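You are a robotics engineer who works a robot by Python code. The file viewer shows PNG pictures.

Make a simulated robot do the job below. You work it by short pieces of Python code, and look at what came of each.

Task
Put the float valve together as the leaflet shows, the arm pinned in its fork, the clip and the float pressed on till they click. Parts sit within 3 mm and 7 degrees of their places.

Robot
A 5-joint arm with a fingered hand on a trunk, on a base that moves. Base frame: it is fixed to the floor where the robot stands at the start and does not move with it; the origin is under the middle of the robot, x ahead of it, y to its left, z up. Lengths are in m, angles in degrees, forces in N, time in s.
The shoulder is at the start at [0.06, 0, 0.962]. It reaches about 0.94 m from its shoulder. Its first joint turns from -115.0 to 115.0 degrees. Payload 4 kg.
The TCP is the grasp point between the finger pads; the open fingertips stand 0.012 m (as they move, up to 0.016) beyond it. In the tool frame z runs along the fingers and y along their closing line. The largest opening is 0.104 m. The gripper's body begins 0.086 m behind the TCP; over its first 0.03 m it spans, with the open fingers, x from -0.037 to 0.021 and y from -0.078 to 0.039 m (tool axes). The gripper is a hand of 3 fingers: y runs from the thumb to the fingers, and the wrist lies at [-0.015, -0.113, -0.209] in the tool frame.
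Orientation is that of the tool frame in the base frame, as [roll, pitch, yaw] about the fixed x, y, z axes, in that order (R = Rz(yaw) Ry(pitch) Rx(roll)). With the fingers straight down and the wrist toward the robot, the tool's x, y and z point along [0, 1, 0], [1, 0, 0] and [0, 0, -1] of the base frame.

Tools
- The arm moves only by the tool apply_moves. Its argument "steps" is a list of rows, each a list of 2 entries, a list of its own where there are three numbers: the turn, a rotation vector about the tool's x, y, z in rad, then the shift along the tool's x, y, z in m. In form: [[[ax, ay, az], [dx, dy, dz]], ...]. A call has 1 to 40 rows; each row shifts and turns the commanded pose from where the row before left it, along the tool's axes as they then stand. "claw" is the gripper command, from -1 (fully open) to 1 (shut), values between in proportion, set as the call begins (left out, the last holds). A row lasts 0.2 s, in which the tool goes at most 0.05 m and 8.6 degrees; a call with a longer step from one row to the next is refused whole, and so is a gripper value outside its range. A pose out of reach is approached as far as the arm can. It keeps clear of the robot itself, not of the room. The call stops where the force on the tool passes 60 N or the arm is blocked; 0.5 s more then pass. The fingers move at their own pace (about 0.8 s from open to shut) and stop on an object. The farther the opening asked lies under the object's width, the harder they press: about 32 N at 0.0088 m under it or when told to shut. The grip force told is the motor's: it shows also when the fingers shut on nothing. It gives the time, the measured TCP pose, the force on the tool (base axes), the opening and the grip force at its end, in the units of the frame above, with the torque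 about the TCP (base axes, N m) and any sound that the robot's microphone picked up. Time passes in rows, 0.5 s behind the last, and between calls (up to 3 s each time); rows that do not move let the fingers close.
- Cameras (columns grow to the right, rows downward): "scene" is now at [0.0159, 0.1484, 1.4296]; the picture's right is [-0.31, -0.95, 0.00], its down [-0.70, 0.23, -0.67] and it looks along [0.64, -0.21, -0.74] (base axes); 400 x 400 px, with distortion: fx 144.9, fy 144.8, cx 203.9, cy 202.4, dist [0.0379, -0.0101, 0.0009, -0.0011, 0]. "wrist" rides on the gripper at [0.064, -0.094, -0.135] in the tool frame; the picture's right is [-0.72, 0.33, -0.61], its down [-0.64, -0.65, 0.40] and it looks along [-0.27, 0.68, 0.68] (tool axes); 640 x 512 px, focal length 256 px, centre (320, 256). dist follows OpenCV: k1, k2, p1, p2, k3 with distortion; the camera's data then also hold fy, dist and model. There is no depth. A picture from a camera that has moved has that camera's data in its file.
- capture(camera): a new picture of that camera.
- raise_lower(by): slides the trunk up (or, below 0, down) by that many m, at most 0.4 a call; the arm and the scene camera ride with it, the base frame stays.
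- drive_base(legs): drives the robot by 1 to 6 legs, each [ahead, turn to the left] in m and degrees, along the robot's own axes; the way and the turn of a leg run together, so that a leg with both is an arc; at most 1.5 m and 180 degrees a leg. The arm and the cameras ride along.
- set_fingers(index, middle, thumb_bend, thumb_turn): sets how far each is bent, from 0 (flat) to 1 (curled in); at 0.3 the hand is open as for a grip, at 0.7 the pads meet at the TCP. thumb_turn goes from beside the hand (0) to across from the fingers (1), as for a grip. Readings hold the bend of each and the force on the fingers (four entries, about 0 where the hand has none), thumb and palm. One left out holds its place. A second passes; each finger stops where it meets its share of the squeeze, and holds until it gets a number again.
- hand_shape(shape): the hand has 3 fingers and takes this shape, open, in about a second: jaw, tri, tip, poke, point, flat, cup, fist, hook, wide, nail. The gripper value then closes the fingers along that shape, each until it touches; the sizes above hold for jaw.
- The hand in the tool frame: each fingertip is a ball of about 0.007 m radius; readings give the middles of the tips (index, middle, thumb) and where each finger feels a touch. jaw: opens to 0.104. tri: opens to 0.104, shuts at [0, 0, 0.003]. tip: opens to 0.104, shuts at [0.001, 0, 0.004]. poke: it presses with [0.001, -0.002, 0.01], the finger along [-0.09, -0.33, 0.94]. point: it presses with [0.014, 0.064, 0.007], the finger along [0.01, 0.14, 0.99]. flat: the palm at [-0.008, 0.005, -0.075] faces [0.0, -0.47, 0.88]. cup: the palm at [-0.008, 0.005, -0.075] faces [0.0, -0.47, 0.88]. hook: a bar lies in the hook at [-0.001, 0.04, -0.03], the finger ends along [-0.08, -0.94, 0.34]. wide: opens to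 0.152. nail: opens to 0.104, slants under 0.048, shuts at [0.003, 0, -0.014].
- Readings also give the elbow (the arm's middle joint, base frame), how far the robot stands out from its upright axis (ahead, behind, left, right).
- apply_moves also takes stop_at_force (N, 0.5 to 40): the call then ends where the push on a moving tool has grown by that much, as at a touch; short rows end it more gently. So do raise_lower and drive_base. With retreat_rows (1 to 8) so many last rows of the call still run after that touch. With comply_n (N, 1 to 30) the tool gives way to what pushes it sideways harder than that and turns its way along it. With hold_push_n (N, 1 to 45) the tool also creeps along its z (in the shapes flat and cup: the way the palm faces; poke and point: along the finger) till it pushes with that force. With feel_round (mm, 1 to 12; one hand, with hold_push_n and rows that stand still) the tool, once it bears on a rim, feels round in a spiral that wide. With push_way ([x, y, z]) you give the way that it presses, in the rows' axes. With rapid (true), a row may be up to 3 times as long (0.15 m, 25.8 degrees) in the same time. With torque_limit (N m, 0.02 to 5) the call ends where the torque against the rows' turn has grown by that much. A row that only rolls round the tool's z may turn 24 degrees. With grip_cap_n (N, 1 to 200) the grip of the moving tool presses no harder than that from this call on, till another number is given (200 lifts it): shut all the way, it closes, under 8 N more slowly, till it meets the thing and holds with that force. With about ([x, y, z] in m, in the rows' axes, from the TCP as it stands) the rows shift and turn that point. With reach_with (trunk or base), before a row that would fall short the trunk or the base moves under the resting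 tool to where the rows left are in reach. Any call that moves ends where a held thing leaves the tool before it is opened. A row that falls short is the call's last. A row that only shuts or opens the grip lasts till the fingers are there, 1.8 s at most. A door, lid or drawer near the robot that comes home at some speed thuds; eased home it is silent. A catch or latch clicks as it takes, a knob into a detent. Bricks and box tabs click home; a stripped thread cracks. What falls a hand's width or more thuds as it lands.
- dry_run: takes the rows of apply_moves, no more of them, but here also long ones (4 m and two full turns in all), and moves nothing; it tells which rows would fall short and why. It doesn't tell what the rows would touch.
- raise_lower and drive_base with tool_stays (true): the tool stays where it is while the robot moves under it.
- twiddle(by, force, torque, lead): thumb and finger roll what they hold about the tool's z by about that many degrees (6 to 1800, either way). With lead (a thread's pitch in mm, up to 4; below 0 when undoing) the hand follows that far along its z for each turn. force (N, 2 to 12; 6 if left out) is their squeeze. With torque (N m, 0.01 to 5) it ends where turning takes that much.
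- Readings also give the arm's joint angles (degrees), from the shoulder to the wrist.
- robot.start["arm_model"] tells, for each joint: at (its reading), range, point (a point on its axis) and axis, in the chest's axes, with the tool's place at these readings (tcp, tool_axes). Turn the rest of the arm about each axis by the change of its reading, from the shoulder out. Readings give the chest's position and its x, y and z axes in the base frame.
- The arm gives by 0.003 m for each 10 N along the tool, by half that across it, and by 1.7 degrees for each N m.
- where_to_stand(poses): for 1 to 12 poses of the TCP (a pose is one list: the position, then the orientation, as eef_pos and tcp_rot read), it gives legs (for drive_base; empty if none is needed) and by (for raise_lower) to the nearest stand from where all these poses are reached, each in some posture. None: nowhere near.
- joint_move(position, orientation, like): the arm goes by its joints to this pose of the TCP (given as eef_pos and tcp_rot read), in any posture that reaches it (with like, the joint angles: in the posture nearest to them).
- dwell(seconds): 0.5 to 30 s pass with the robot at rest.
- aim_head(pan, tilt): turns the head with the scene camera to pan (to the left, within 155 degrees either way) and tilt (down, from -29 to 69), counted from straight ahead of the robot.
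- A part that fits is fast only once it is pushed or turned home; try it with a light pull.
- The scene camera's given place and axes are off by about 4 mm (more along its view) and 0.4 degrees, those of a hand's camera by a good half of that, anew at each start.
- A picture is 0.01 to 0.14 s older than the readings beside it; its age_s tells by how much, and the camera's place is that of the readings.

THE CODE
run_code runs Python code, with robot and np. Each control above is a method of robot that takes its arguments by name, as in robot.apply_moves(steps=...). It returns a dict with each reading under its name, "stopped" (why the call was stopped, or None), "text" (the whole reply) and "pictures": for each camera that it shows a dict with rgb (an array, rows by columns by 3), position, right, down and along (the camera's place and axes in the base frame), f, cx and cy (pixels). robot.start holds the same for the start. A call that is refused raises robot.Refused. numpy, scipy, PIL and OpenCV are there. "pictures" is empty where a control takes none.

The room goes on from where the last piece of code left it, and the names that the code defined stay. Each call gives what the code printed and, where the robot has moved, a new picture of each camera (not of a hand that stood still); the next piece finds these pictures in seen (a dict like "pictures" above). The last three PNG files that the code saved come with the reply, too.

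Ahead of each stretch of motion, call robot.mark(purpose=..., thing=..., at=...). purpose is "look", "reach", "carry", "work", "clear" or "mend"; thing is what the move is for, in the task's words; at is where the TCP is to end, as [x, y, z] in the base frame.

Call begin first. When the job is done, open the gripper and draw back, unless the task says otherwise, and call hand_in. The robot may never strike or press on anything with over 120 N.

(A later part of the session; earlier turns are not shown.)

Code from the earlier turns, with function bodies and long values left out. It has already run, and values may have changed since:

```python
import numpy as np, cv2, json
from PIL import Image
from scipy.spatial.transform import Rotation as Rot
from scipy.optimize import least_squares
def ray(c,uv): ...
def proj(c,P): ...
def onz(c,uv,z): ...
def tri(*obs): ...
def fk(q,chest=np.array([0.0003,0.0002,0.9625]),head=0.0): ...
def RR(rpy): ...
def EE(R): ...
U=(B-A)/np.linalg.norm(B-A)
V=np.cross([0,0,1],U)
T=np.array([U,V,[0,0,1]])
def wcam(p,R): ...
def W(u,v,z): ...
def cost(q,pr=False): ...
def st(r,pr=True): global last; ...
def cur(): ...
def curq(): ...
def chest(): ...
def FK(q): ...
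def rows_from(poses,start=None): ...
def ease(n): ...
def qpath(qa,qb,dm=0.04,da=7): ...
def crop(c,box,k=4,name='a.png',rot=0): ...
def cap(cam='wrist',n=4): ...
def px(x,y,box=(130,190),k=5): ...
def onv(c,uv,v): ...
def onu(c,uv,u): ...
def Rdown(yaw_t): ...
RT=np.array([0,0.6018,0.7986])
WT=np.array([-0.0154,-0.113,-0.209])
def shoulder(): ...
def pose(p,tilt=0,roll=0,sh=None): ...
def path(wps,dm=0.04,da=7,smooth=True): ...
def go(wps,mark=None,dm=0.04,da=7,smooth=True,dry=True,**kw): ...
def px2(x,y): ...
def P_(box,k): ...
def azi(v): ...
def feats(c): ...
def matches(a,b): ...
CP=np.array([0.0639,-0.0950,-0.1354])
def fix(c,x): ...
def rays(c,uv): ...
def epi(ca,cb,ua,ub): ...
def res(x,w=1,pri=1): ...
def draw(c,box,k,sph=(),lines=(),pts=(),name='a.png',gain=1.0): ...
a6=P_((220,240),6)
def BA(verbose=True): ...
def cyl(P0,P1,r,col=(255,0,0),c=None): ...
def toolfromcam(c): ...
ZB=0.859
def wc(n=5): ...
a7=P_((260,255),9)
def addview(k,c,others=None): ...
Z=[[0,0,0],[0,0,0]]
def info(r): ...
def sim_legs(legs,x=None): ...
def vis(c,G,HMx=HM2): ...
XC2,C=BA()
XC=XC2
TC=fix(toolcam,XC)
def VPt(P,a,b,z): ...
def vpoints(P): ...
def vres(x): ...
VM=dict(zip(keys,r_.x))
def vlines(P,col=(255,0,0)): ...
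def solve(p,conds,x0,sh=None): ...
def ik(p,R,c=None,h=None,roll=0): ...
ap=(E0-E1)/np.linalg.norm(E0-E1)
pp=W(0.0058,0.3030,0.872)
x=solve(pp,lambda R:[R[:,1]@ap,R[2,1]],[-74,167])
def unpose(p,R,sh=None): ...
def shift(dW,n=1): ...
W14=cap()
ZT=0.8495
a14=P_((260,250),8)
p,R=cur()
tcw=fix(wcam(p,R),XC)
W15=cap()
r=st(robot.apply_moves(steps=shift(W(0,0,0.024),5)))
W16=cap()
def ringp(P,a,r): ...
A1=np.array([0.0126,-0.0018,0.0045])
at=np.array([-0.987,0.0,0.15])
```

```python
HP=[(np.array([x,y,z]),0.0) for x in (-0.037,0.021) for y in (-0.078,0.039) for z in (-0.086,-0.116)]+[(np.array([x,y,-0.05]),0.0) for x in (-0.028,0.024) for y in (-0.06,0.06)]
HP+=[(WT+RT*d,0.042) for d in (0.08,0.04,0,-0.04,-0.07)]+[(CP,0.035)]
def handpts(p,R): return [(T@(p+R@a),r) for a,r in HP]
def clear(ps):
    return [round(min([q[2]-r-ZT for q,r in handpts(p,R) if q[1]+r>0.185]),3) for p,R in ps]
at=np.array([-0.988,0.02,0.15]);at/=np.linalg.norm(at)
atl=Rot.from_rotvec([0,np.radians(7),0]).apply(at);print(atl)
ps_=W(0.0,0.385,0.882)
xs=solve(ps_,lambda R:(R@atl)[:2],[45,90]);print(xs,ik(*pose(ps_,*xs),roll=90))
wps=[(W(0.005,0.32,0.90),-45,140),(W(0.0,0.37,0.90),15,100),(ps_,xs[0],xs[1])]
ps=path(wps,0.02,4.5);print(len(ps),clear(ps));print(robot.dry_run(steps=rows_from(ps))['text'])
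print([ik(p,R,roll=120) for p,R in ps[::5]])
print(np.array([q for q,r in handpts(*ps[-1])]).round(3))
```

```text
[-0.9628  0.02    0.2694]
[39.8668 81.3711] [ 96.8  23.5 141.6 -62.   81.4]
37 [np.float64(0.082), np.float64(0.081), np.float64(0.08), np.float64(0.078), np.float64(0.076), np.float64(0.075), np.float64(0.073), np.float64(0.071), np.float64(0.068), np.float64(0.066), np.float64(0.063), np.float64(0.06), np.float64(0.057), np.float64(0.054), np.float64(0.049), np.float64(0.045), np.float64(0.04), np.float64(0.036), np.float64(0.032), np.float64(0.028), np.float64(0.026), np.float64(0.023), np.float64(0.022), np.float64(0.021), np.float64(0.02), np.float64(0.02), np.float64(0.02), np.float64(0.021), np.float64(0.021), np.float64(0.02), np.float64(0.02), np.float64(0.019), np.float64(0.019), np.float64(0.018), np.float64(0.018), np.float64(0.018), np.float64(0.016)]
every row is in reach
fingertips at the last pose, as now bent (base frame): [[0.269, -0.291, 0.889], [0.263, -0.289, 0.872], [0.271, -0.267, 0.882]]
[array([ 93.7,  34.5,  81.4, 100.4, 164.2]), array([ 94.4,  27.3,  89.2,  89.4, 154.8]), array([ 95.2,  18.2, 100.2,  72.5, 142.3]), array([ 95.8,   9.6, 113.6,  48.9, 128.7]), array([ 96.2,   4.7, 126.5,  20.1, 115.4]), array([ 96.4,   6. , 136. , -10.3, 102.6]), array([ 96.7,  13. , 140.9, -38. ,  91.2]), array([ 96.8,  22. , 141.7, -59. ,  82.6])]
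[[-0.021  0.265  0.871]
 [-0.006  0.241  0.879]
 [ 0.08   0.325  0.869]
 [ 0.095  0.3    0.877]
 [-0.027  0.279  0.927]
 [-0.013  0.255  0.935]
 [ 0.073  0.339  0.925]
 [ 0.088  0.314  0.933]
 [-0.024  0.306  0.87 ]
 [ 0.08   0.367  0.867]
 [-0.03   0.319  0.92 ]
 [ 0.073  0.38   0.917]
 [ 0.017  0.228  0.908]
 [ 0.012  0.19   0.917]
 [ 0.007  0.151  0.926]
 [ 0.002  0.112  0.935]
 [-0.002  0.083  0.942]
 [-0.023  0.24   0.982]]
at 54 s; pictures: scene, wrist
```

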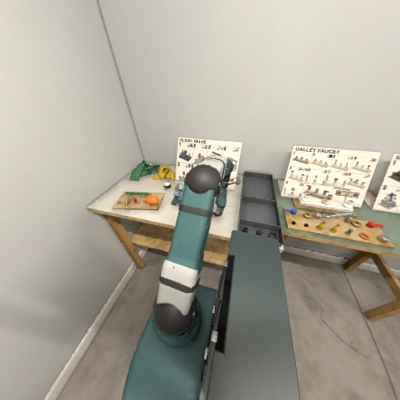

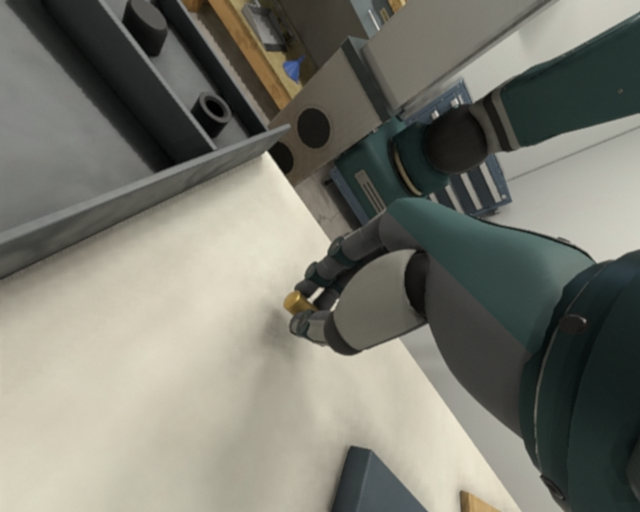

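```python
ps_=W(-0.015,0.385,0.883)
xs=solve(ps_,lambda R:(R@atl)[:2],[45,90])
r=go([(W(0.0,0.32,0.90),-45,140),(W(-0.012,0.37,0.90),15,100),(ps_,xs[0],xs[1])],('mend','plunger'),dm=0.02,da=4.5);info(r)
W17=cap()
Image.fromarray(np.hstack([draw(dict(TC,rgb=c['rgb']),(275,275,345,345),11,lines=cyl(A1,A1+at*0.031,0.007,c=TC),name=None,gain=1.4) for c in (W16,W17)])).save('a.png')
```

```text
t 61.5 stop None pos [0.2754, -0.2675, 0.8838] uvz [-0.0168  0.3836  0.8838] rot [-175.6, -74.6, -18.9] F [0.2, 0.0, -0.1] Tq [0.0, 0.01, -0.01] open 0.0057 grip 15.6 q [95.1, 23.0, 141.9, -61.9, 81.5] chest [-0.1196, 0.0849, 0.963]
 rows 37 err mm [-1.8 -1.4  0.8] deg [0.  0.3 0. ]
{'bend': [0.67, 0.69, 0.67, 1.0], 'finger forces': [9.0, 5.5, 0.0, 0.0, 14.0, 0.1], 'fingertips': [[0.0074, 0.0087, 0.0054], [-0.0096, 0.0089, 0.0041], [0.0001, -0.0136, 0.0028]], 'touch': [[0.0082, 0.0047, 0.0056], [-0.0082, 0.0051, 0.0048], [-0.0001, -0.0092, 0.0054]]}
at 62 s; pictures: scene, wrist, a.png
```

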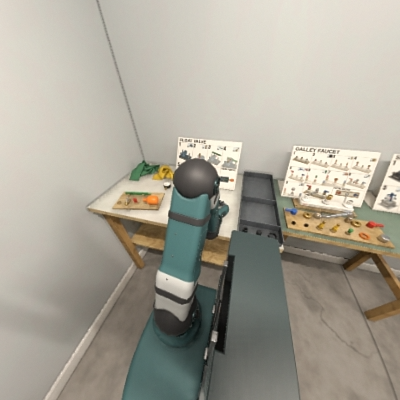

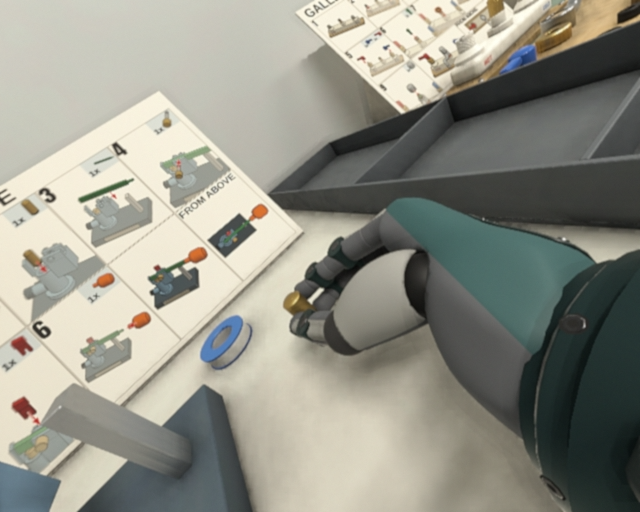

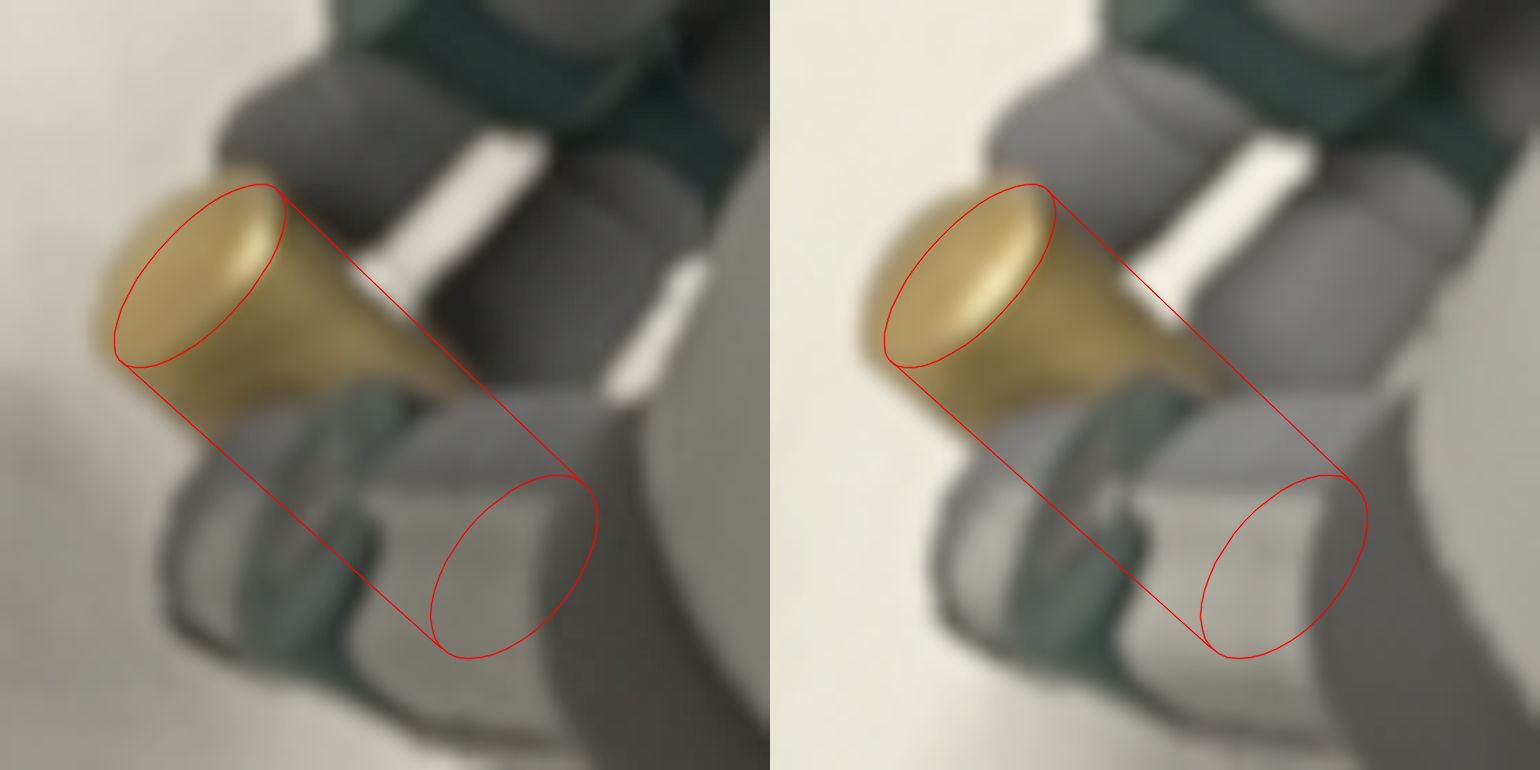

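```python
r=st(robot.apply_moves(steps=shift(W(0,0,-0.016),12),stop_at_force=2.5));info(r);print(T@np.array(r['ft_force']),T@np.array(r['ft_torque']))
S5=cap('scene',4);crop(S5,(180,180,250,240),14)
```

```text
t 63.9 stop stopped in row 9: the force on the tool changed by as much as was asked; the commanded pose now lies on the row's line, as far along as the tool got pos [0.2771, -0.2684, 0.8754] uvz [-0.0174  0.3854  0.8754] rot [-175.2, -74.7, -19.2] F [0.9, -0.8, 1.2] Tq [0.02, 0.0, 0.01] open 0.0056 grip 15.9 q [95.0, 25.0, 141.7, -63.7, 81.6] chest [-0.1198, 0.0851, 0.963]
{'bend': [0.67, 0.69, 0.67, 1.0], 'finger forces': [9.3, 5.4, 0.0, 0.1, 13.9, 0.0], 'fingertips': [[0.0084, 0.0098, 0.0056], [-0.009, 0.0093, 0.0029], [0.0001, -0.0136, 0.0028]], 'touch': [[0.0081, 0.005, 0.005], [-0.0087, 0.0051, 0.0061], [0.0007, -0.009, 0.0045]]}
[-0.1057  1.1995  1.2   ] [-0.0145  0.0137  0.01  ]
at 64 s; pictures: scene, wrist, a.png
```

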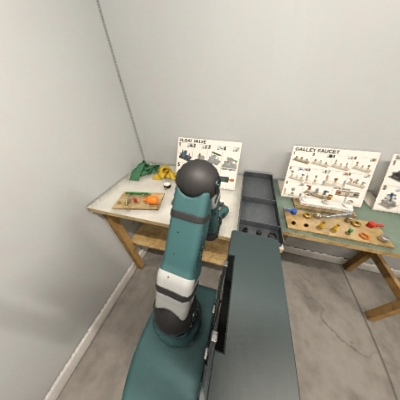

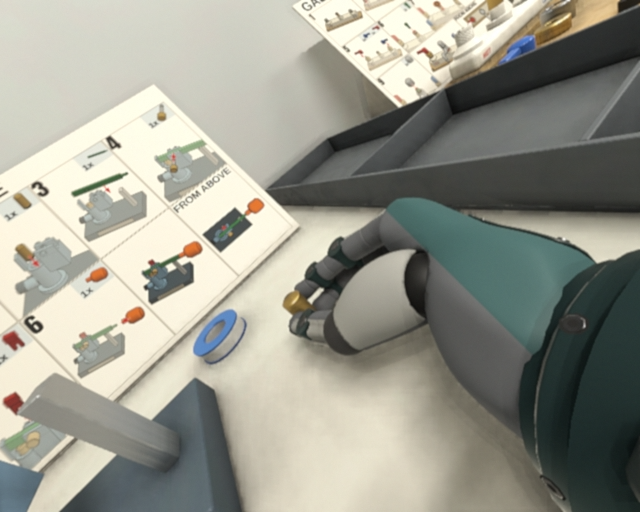

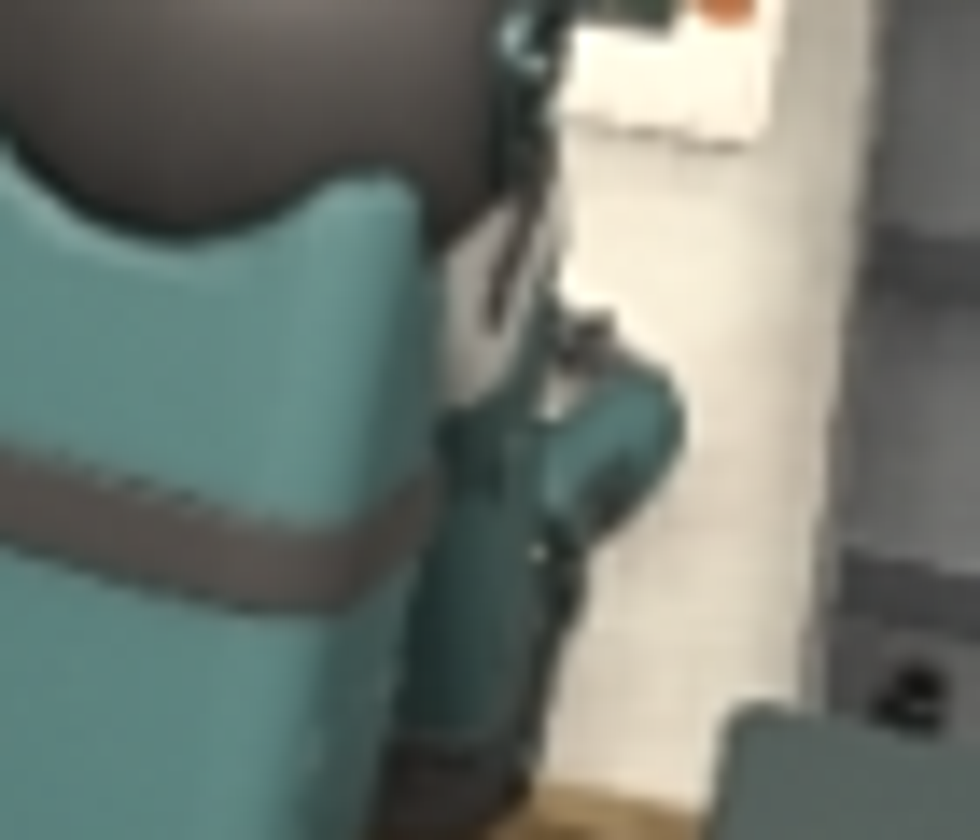

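```python
robot.mark(purpose='mend',thing='plunger',at=r['eef_pos'])
r=st(robot.apply_moves(steps=[Z]*3,claw=0.25));info(r)
W18r=cap();W18=fix(W18r,XC)
crop(W18,(260,250,380,370),8)
```

```text
t 65.5 stop None pos [0.2773, -0.2684, 0.8753] uvz [-0.0175  0.3855  0.8753] rot [-174.9, -74.5, -19.4] F [0.1, -0.8, 0.4] Tq [0.0, 0.02, 0.01] open 0.0391 grip 0.0 q [95.0, 25.0, 141.7, -63.7, 81.6] chest [-0.1197, 0.0851, 0.963]
{'bend': [0.55, 0.55, 0.55, 1.0], 'finger forces': [0.0, 0.0, 0.0, 0.1, 0.0, 0.0], 'fingertips': [[0.0082, 0.0272, 0.0053], [-0.0098, 0.0278, 0.0042], [0.0002, -0.0269, 0.0024]]}
at 65 s; pictures: scene, wrist, a.png
```

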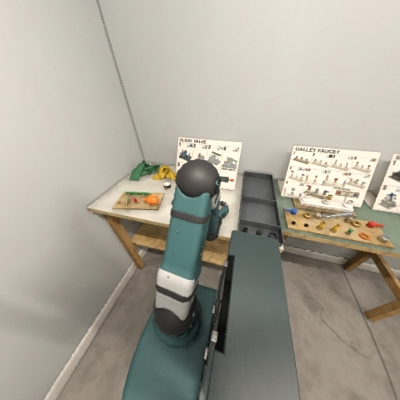

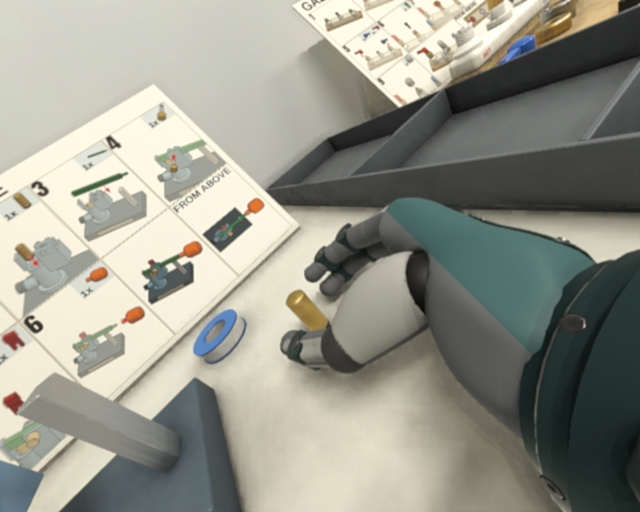

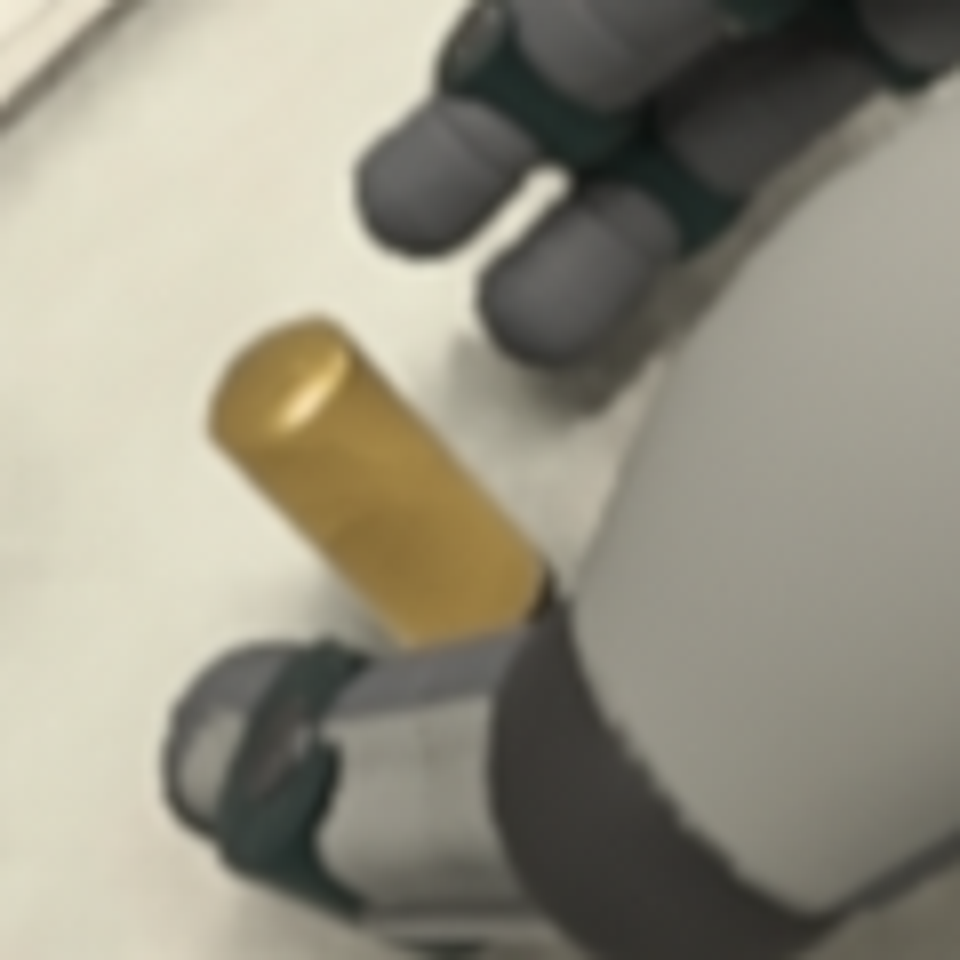

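```python
PS=onz(W18,a14(288,385),ZT+0.035);print(T@PS,T@onz(W18,a14(478,598),ZT+0.004))
p,R=cur();pc=T@p;t_,ro_,_=unpose(p,R)
wps=[(W(pc[0],pc[1]-.003,.915),t_,ro_),(W(pc[0],pc[1],.935),22,45),(W(PS@U,PS@V,.915),0,0)]
ps=path(wps,0.02,7);print(np.array(clear(ps)))
r=go(wps,('mend','plunger'),dm=0.02,da=7,claw=0.35);info(r)
W19r=cap();W19=fix(W19r,XC)
draw(W19,(240,270,340,370),10,lines=cyl([PS[0],PS[1],ZT],PS,0.007,c=W19),gain=1.2);
```

```text
[-0.0199  0.3911  0.8845] [-0.0202  0.3917  0.8535]
[0.018 0.029 0.039 0.048 0.053 0.061 0.067 0.073 0.08  0.086 0.092 0.097 0.101 0.105 0.108 0.111 0.113 0.114 0.115 0.116 0.116 0.116 0.116]
t 70.4 stop None pos [0.2826, -0.2711, 0.9137] uvz [-0.0195  0.3911  0.9137] rot [179.8, -0.1, 40.4] F [-0.3, 0.0, 0.8] Tq [0.0, 0.03, -0.01] open 0.0334 grip 0.0 q [92.4, 11.3, 112.2, 19.3, 0.1] chest [-0.1197, 0.085, 0.963]
 rows 23 err mm [ 0.4  0.1 -1.3] deg [-0.2  0.1  0.1]
{'bend': [0.57, 0.57, 0.58, 1.0], 'finger forces': [0.1, 0.0, 0.0, 0.1, 0.0, 0.1], 'fingertips': [[0.0079, 0.0242, 0.004], [-0.0086, 0.0244, 0.0045], [0.0002, -0.025, 0.0032]]}
at 70 s; pictures: scene, wrist, a.png
```

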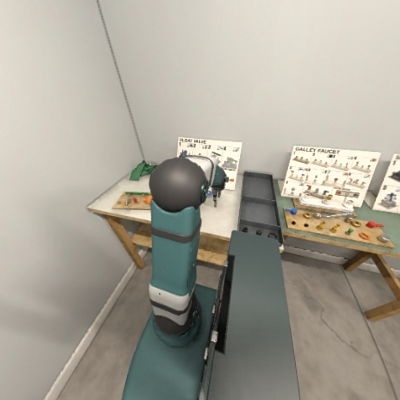

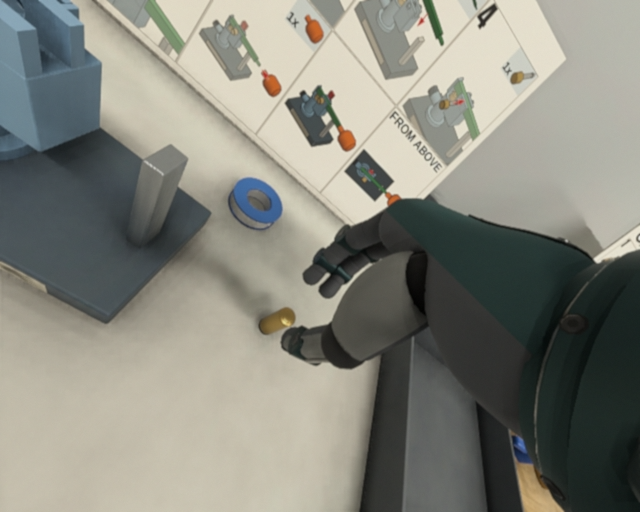

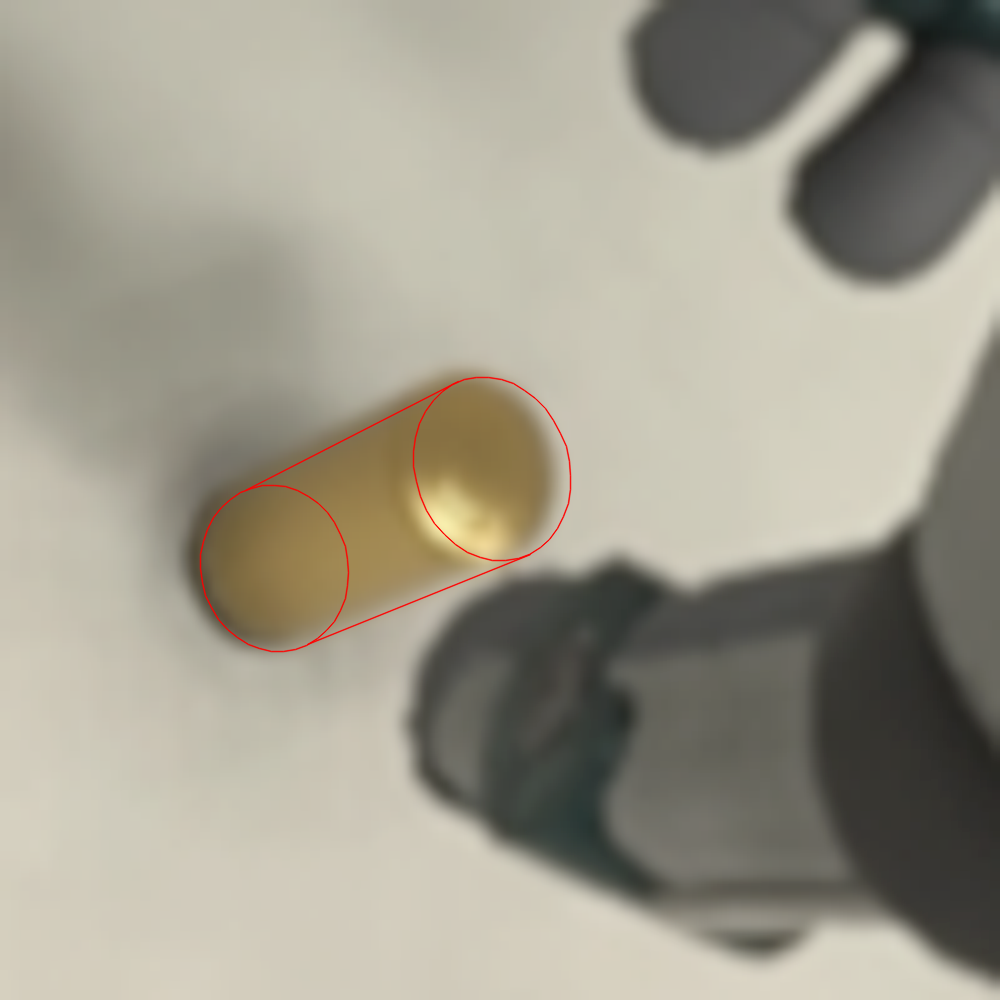

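```python
a19=P_((240,270),10)
Pt,e=tri((W18,a14(288,388)),(W19,a19(474,469)));print(T@Pt,e)
Pb=onz(W19,a19(270,568),ZT);print(T@Pb)
for z in (0.881,0.8825,0.884): print(T@onz(W19,a19(474,469),z))
print(T@toolfromcam(W19r)[0],T@cur()[0])
for L in (0.031,0.033,0.035): print(L,[T@onz(C['W7'],a7(*a),z) for a,z in (((460,441),ZB+L),)],T@onz(C['W6'],a6(394,485),ZB+L))
```

```text
[-0.0206  0.3903  0.8844] [array([-0.2,  0.8]), array([0.8, 0.1])]
[-0.0203  0.3907  0.8495]
[-0.0198  0.3919  0.881 ]
[-0.0205  0.3911  0.8825]
[-0.0211  0.3903  0.884 ]
[-0.02    0.3905  0.9135] [-0.0195  0.3911  0.9137]
0.031 [array([-0.5709,  0.2665,  0.89  ])] [-0.5703  0.2664  0.89  ]
0.033 [array([-0.57  ,  0.2651,  0.892 ])] [-0.5696  0.2652  0.892 ]
0.035 [array([-0.5691,  0.2636,  0.894 ])] [-0.5689  0.2641  0.894 ]
at 70 s; pictures: none, as the robot has not moved
```

```python
pc=T@cur()[0]
r=go([(W(pc[0]-.0012,pc[1]-.0002,.884),0,0)],('reach','plunger'),dm=0.01);info(r)
W20r=cap();print(T@toolfromcam(W20r)[0])
draw(dict(TC,rgb=W20r['rgb']),(260,260,360,360),10,lines=cyl([-0.0005,0.0005,0.0345],[-0.0005,0.0005,0.001],0.007,c=TC),gain=1.2);
```

```text
t 71.5 stop None pos [0.2824, -0.272, 0.8822] uvz [-0.0188  0.3916  0.8822] rot [-180.0, 0.2, 40.7] F [0.3, -0.4, 0.7] Tq [0.05, -0.01, 0.01] open 0.0334 grip 0.1 q [92.3, 14.0, 114.2, 14.8, -0.3] chest [-0.1197, 0.0851, 0.963]
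 rows 4 err mm [ 2.   0.7 -1.8] deg [-0.  -0.2 -0.1]
{'bend': [0.57, 0.57, 0.58, 1.0], 'finger forces': [0.1, 0.1, 0.1, 0.0, 0.0, 0.0], 'fingertips': [[0.0079, 0.0242, 0.004], [-0.0086, 0.0244, 0.0045], [0.0002, -0.025, 0.0032]]}
[-0.02    0.3911  0.8838]
at 72 s; pictures: scene, wrist, a.png
```

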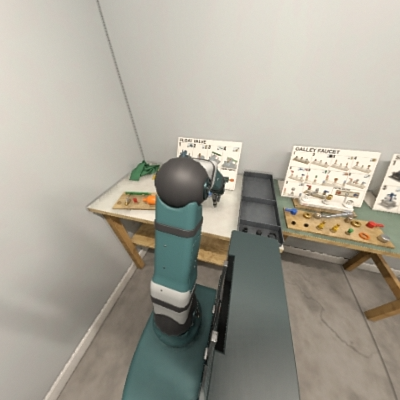

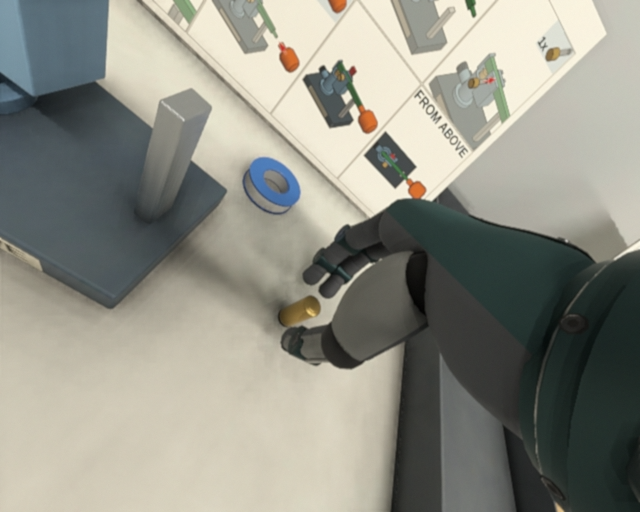

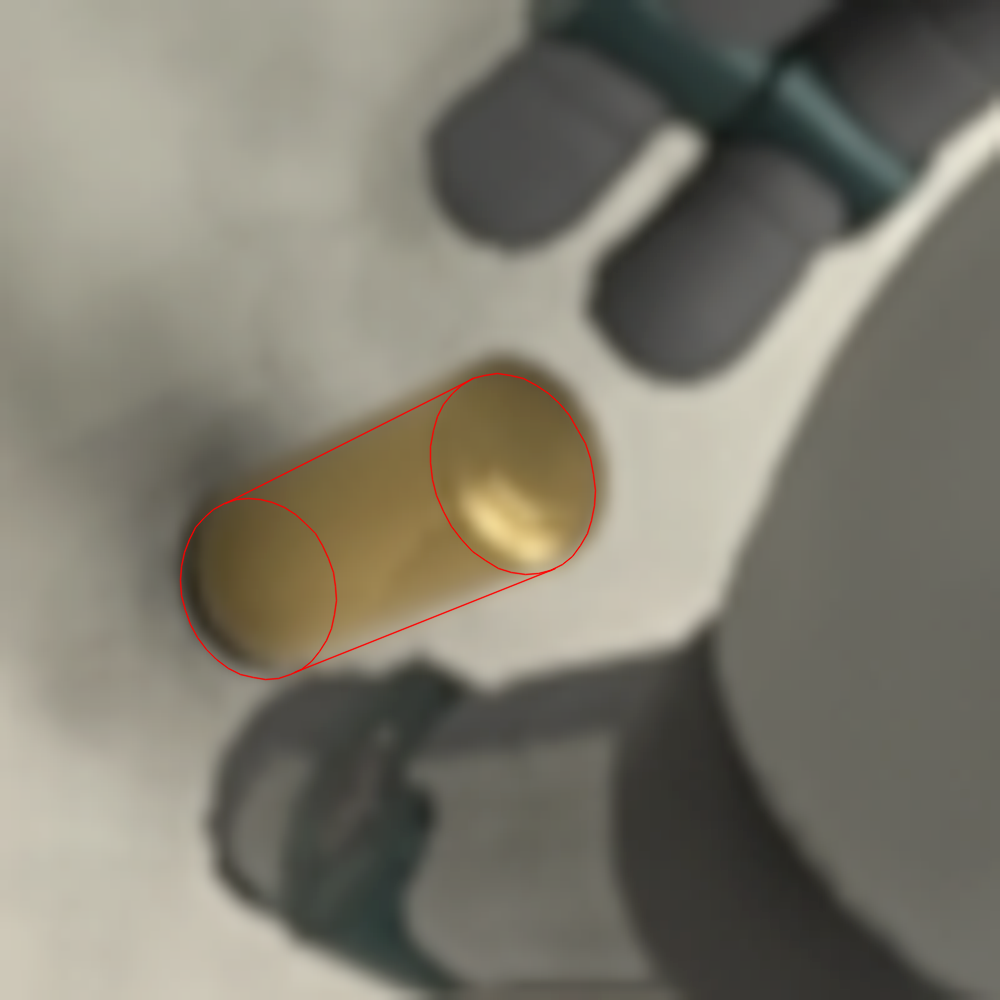

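```python
r=st(robot.apply_moves(steps=[Z]*6,claw=1,grip_cap_n=14));info(r)
W21r=cap()
if r['grip_force']>8 and r['touch'][2] is not None:
    robot.mark(purpose='carry',thing='plunger',at=(cur()[0]+[0,0,.015]).tolist())
    r=st(robot.apply_moves(steps=shift(W(0,0,0.015),3)));info(r)
W22r=cap()
Image.fromarray(np.hstack([draw(dict(TC,rgb=c['rgb']),(270,275,340,345),11,lines=cyl([-0.0005,0.0005,0.0345],[-0.0005,0.0005,0.001],0.007,c=TC),name=None,gain=1.4) for c in (W21r,W22r)])).save('a.png')
```

```text
t 74.1 stop None pos [0.2825, -0.2721, 0.8824] uvz [-0.0188  0.3918  0.8824] rot [179.9, 0.2, 40.7] F [0.4, 1.3, 0.6] Tq [-0.01, -0.04, -0.04] open 0.0075 grip 13.6 q [92.3, 13.9, 114.2, 14.8, -0.3] chest [-0.1197, 0.0851, 0.963]
{'bend': [0.66, 0.71, 0.66, 1.0], 'finger forces': [7.9, 4.4, 0.1, 0.0, 9.7, 0.0], 'fingertips': [[0.0097, 0.0114, 0.0043], [-0.0088, 0.0055, 0.0022], [0.001, -0.0097, 0.0009]], 'touch': [[0.0073, 0.0077, 0.0037], [-0.0052, 0.0039, 0.0032], [0.0021, -0.0057, 0.003]]}
t 75.1 stop None pos [0.282, -0.2708, 0.8983] uvz [-0.0193  0.3905  0.8983] rot [179.9, 0.2, 40.7] F [0.2, 0.5, -0.7] Tq [-0.02, 0.02, 0.03] open 0.0069 grip 14.0 q [92.3, 12.5, 113.3, 17.2, -0.3] chest [-0.1197, 0.085, 0.963]
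{'bend': [0.66, 0.71, 0.67, 1.0], 'finger forces': [8.8, 4.6, 0.0, 0.0, 10.5, 0.1], 'fingertips': [[0.0097, 0.0114, 0.0043], [-0.0086, 0.0065, 0.0029], [0.0011, -0.0104, 0.0012]], 'touch': [[0.0069, 0.0081, 0.0039], [-0.0051, 0.0039, 0.003], [0.0019, -0.0054, 0.0032]]}
at 75 s; pictures: scene, wrist, a.png
```

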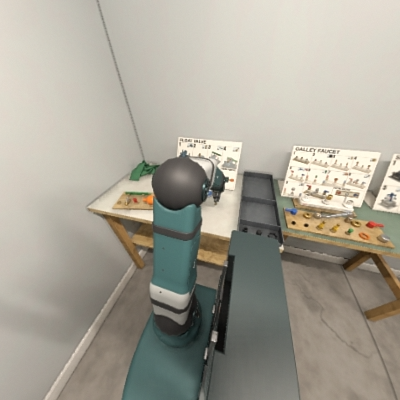

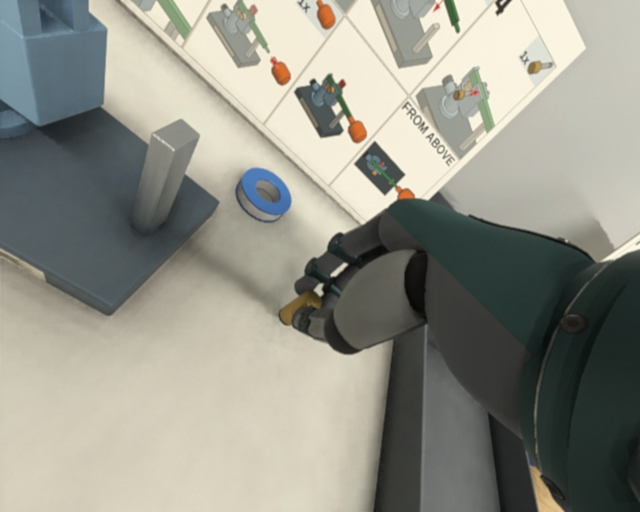

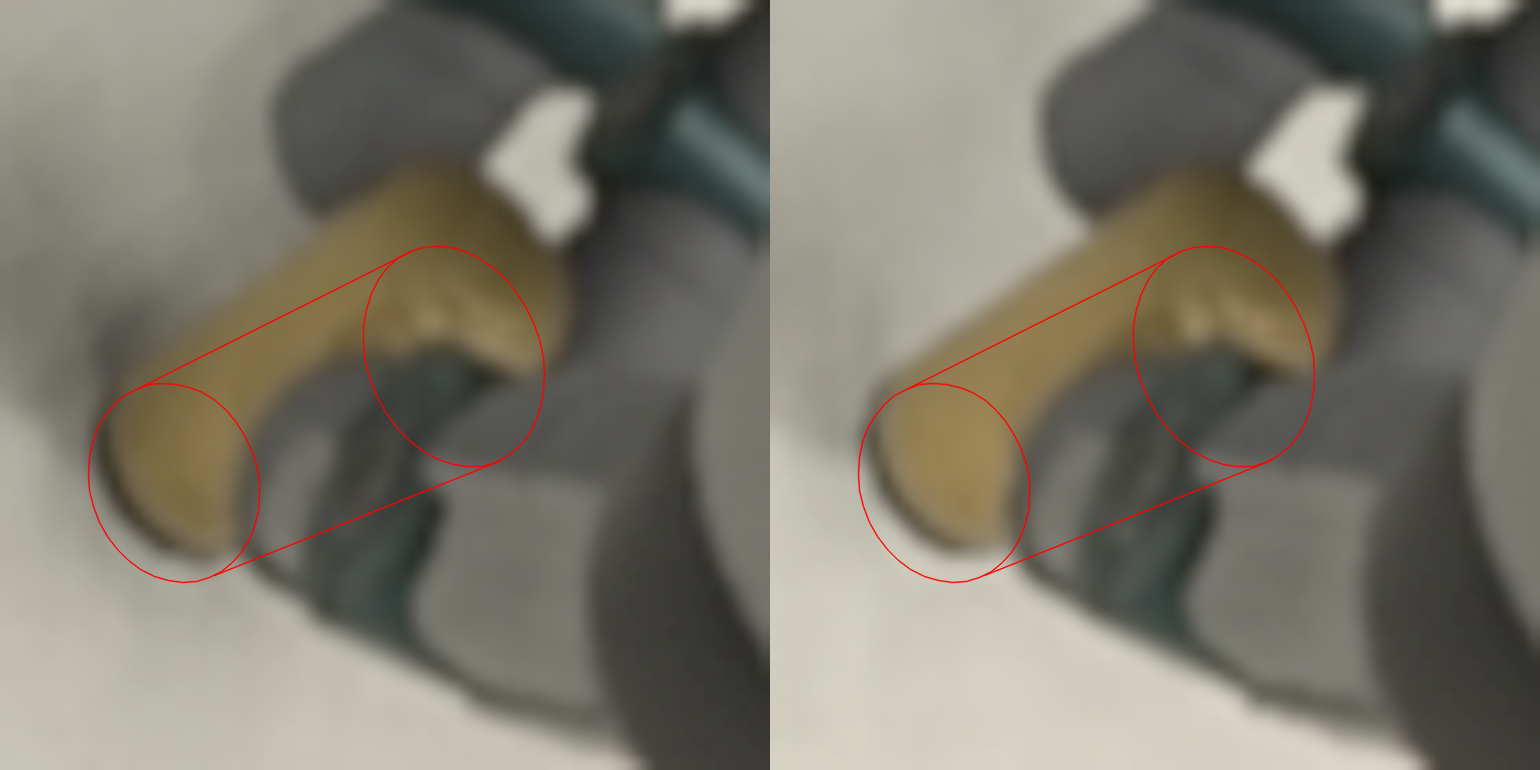

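```python
a21=P_((270,275),11)
PBt=onz(TC,a21(178,460),0.0325);PTt=onz(TC,a21(478,275),-0.0015);print(PBt,PTt)
draw(dict(TC,rgb=W22r['rgb']),(270,275,340,345),11,lines=cyl(PBt,PTt,0.007,c=TC),gain=1.4)
pc=T@cur()[0]
r=go([(W(pc[0]-.012,.387,.96),0,0),(W(-.03,.385,1.02),0,0)],('carry','plunger'),dm=0.02);info(r)
if r['stopped'] is None:
    robot.mark(purpose='carry',thing='plunger',at=W(-.21,.387,1.02).tolist())
    r=st(robot.drive_base(legs=[[0.18,0]]));info(r);print(T@shoulder())
```

```text
[0.0008 0.0008 0.0325] [ 0.0015  0.0045 -0.0015]
t 77.2 stop None pos [0.287, -0.2578, 1.0205] uvz [-0.0318  0.3845  1.0205] rot [-179.7, 0.1, 41.9] F [0.6, 0.3, -0.1] Tq [0.01, -0.04, 0.02] open 0.0057 grip 14.1 q [91.1, 4.6, 102.2, 36.5, -0.2] chest [-0.1197, 0.0851, 0.963]
 rows 8 err mm [-1.8 -0.5  0.5] deg [ 0.3 -0.1 -0.4]
{'bend': [0.66, 0.71, 0.67, 1.0], 'finger forces': [12.1, 8.5, 0.1, 0.0, 11.0, 0.0], 'fingertips': [[0.0089, 0.0119, 0.004], [-0.0086, 0.0065, 0.0029], [0.0007, -0.0096, 0.0016]], 'touch': [[0.0074, 0.0072, 0.0038], [-0.0052, 0.004, 0.0043], [0.0025, -0.005, 0.0027]]}
t 78.7 stop None pos [0.4163, -0.1389, 1.02] uvz [-0.2075  0.3867  1.02  ] rot [-179.7, 0.1, 41.8] F [-0.7, -0.2, -0.1] Tq [0.01, 0.01, 0.0] open 0.0053 grip 13.6 q [91.1, 4.6, 102.2, 36.5, -0.2] chest [0.0101, 0.204, 0.9622]
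{'bend': [0.66, 0.7, 0.67, 1.0], 'finger forces': [12.2, 7.7, 0.0, 0.0, 10.7, 0.1], 'fingertips': [[0.01, 0.0121, 0.0042], [-0.0086, 0.0065, 0.0029], [0.0007, -0.0096, 0.0016]], 'touch': [[0.0074, 0.0071, 0.0042], [-0.0042, 0.0034, 0.0039], [0.0021, -0.0052, 0.0026]]}
[-0.2073 -0.1408  0.9622]
at 79 s; pictures: scene, wrist, a.png
```

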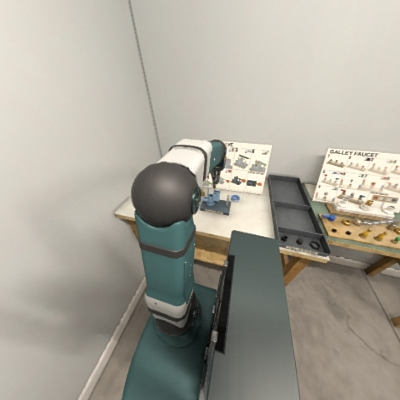

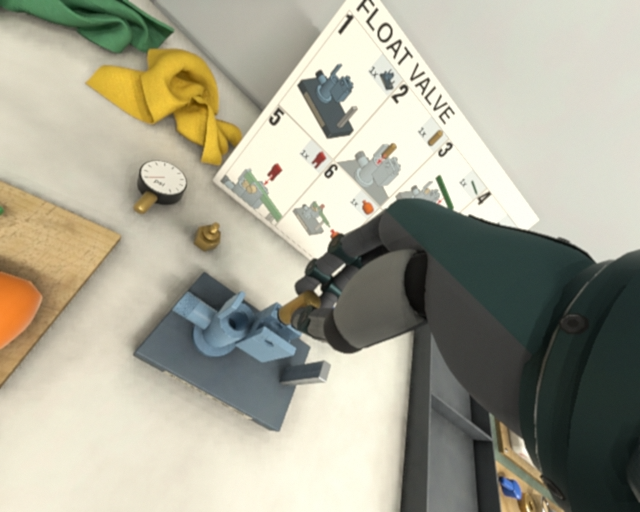

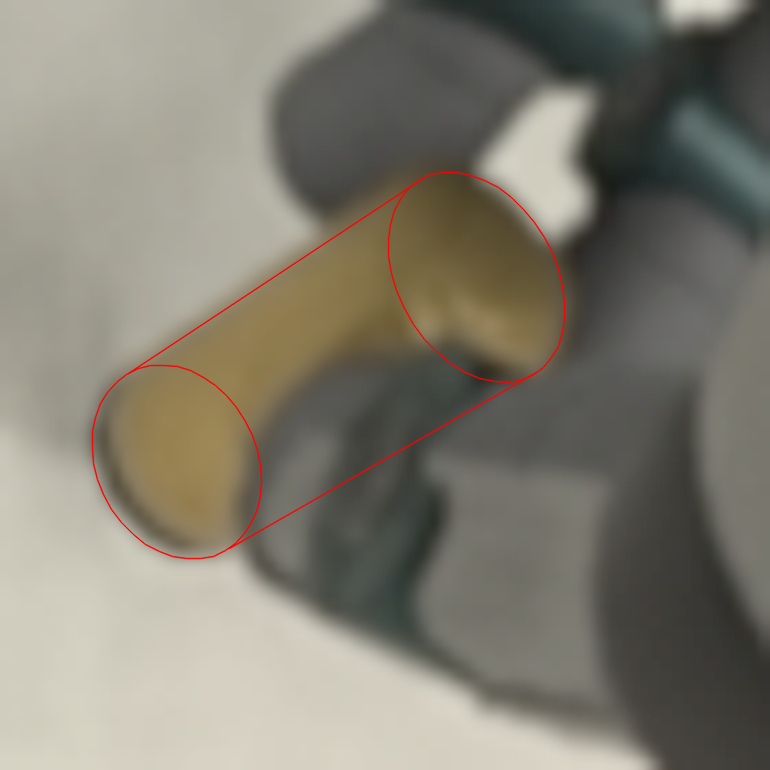

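```python
W23r=cap();W23=fix(W23r,XC)
p,R=toolfromcam(W23r);print(T@p,T@cur()[0])
draw(W23,(200,280,340,395),9,lines=vlines(VM)+cyl(p+R@PBt,p+R@PTt,0.007,c=W23,col=(0,255,0)),gain=1.1);
```

```text
[-0.2078  0.3861  1.0198] [-0.2075  0.3867  1.02  ]
at 79 s; pictures: a.png
```

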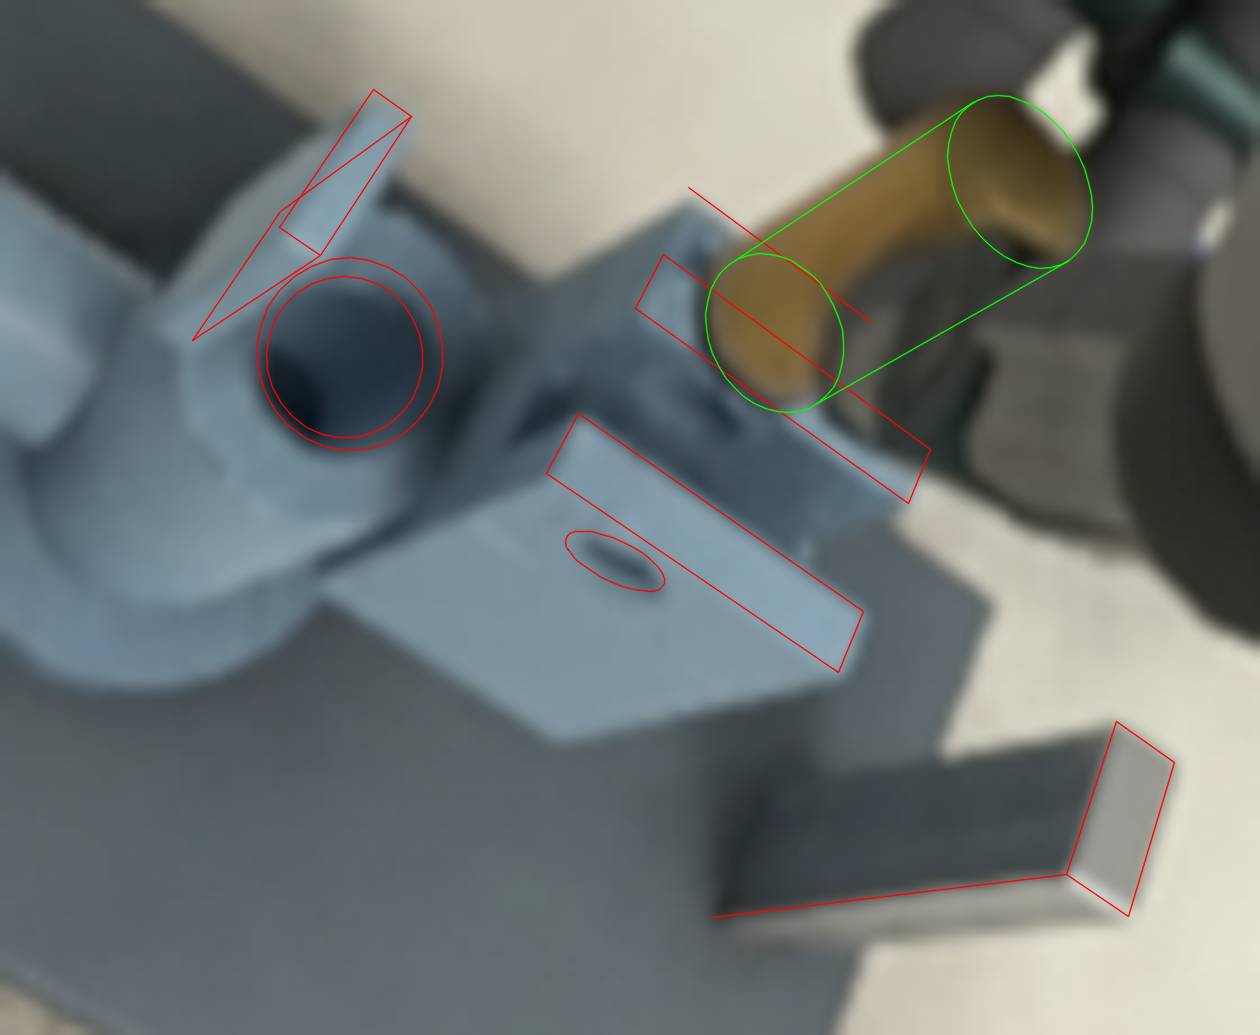

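```python
PBt=np.array([0.0012,0.0010,0.033]);PTt=np.array([0.0026,0.0036,-0.0015])
ax=(PBt-PTt);ax/=np.linalg.norm(ax);axh=ax*0.7+np.array([0,0,0.3]);
bore=VPt(VM,VM['bu'],0,VM['zr'])+W(0.0003,-0.0006,0)
def tcp_for(point_t,target,conds,x0):
    p=np.array(target)
    for i in range(4):
        x=solve(p,conds,x0);R=pose(p,*x)[1];p=target-R@point_t
    return p,x
pA,x=tcp_for(PBt,bore+[0,0,0.037],lambda R:(R@axh)[:2],[0,0]);pB,x=tcp_for(PBt,bore+[0,0,0.010],lambda R:(R@axh)[:2],[0,0]);print(T@pB,x)
r=go([(pA,*x),(pB,*x)],('carry','plunger'),dm=0.008,da=3);info(r)
W24r=cap();W24=fix(W24r,XC)
p,R=toolfromcam(W24r);print(T@p,T@(p+R@PBt-bore))
draw(W24,(240,265,350,365),11,lines=vlines(VM)+cyl(p+R@PBt,p+R@PTt,0.007,c=W24,col=(0,255,0)),gain=1.3);
```

```text
[-0.2249  0.3835  0.9767] [3.0438 2.5233]
t 80.4 stop None pos [0.4259, -0.1247, 0.9767] uvz [-0.2242  0.383   0.9767] rot [176.9, -1.6, 41.5] F [0.2, 0.0, -0.7] Tq [-0.01, 0.0, 0.01] open 0.0053 grip 14.3 q [89.4, 4.3, 111.0, 24.6, 2.3] chest [0.0104, 0.2042, 0.9622]
 rows 7 err mm [ 0.6 -0.5  0. ] deg [-0.1 -0.  -0. ]
{'bend': [0.66, 0.7, 0.67, 1.0], 'finger forces': [12.1, 7.7, 0.0, 0.0, 10.7, 0.1], 'fingertips': [[0.01, 0.0121, 0.0042], [-0.0086, 0.0065, 0.0029], [0.0007, -0.0096, 0.0016]], 'touch': [[0.0071, 0.0086, 0.0039], [-0.0038, 0.0039, 0.0039], [0.0033, -0.0048, 0.0027]]}
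[-0.2261  0.3825  0.9778] [-0.0012 -0.0009  0.0111]
at 80 s; pictures: scene, wrist, a.png
```

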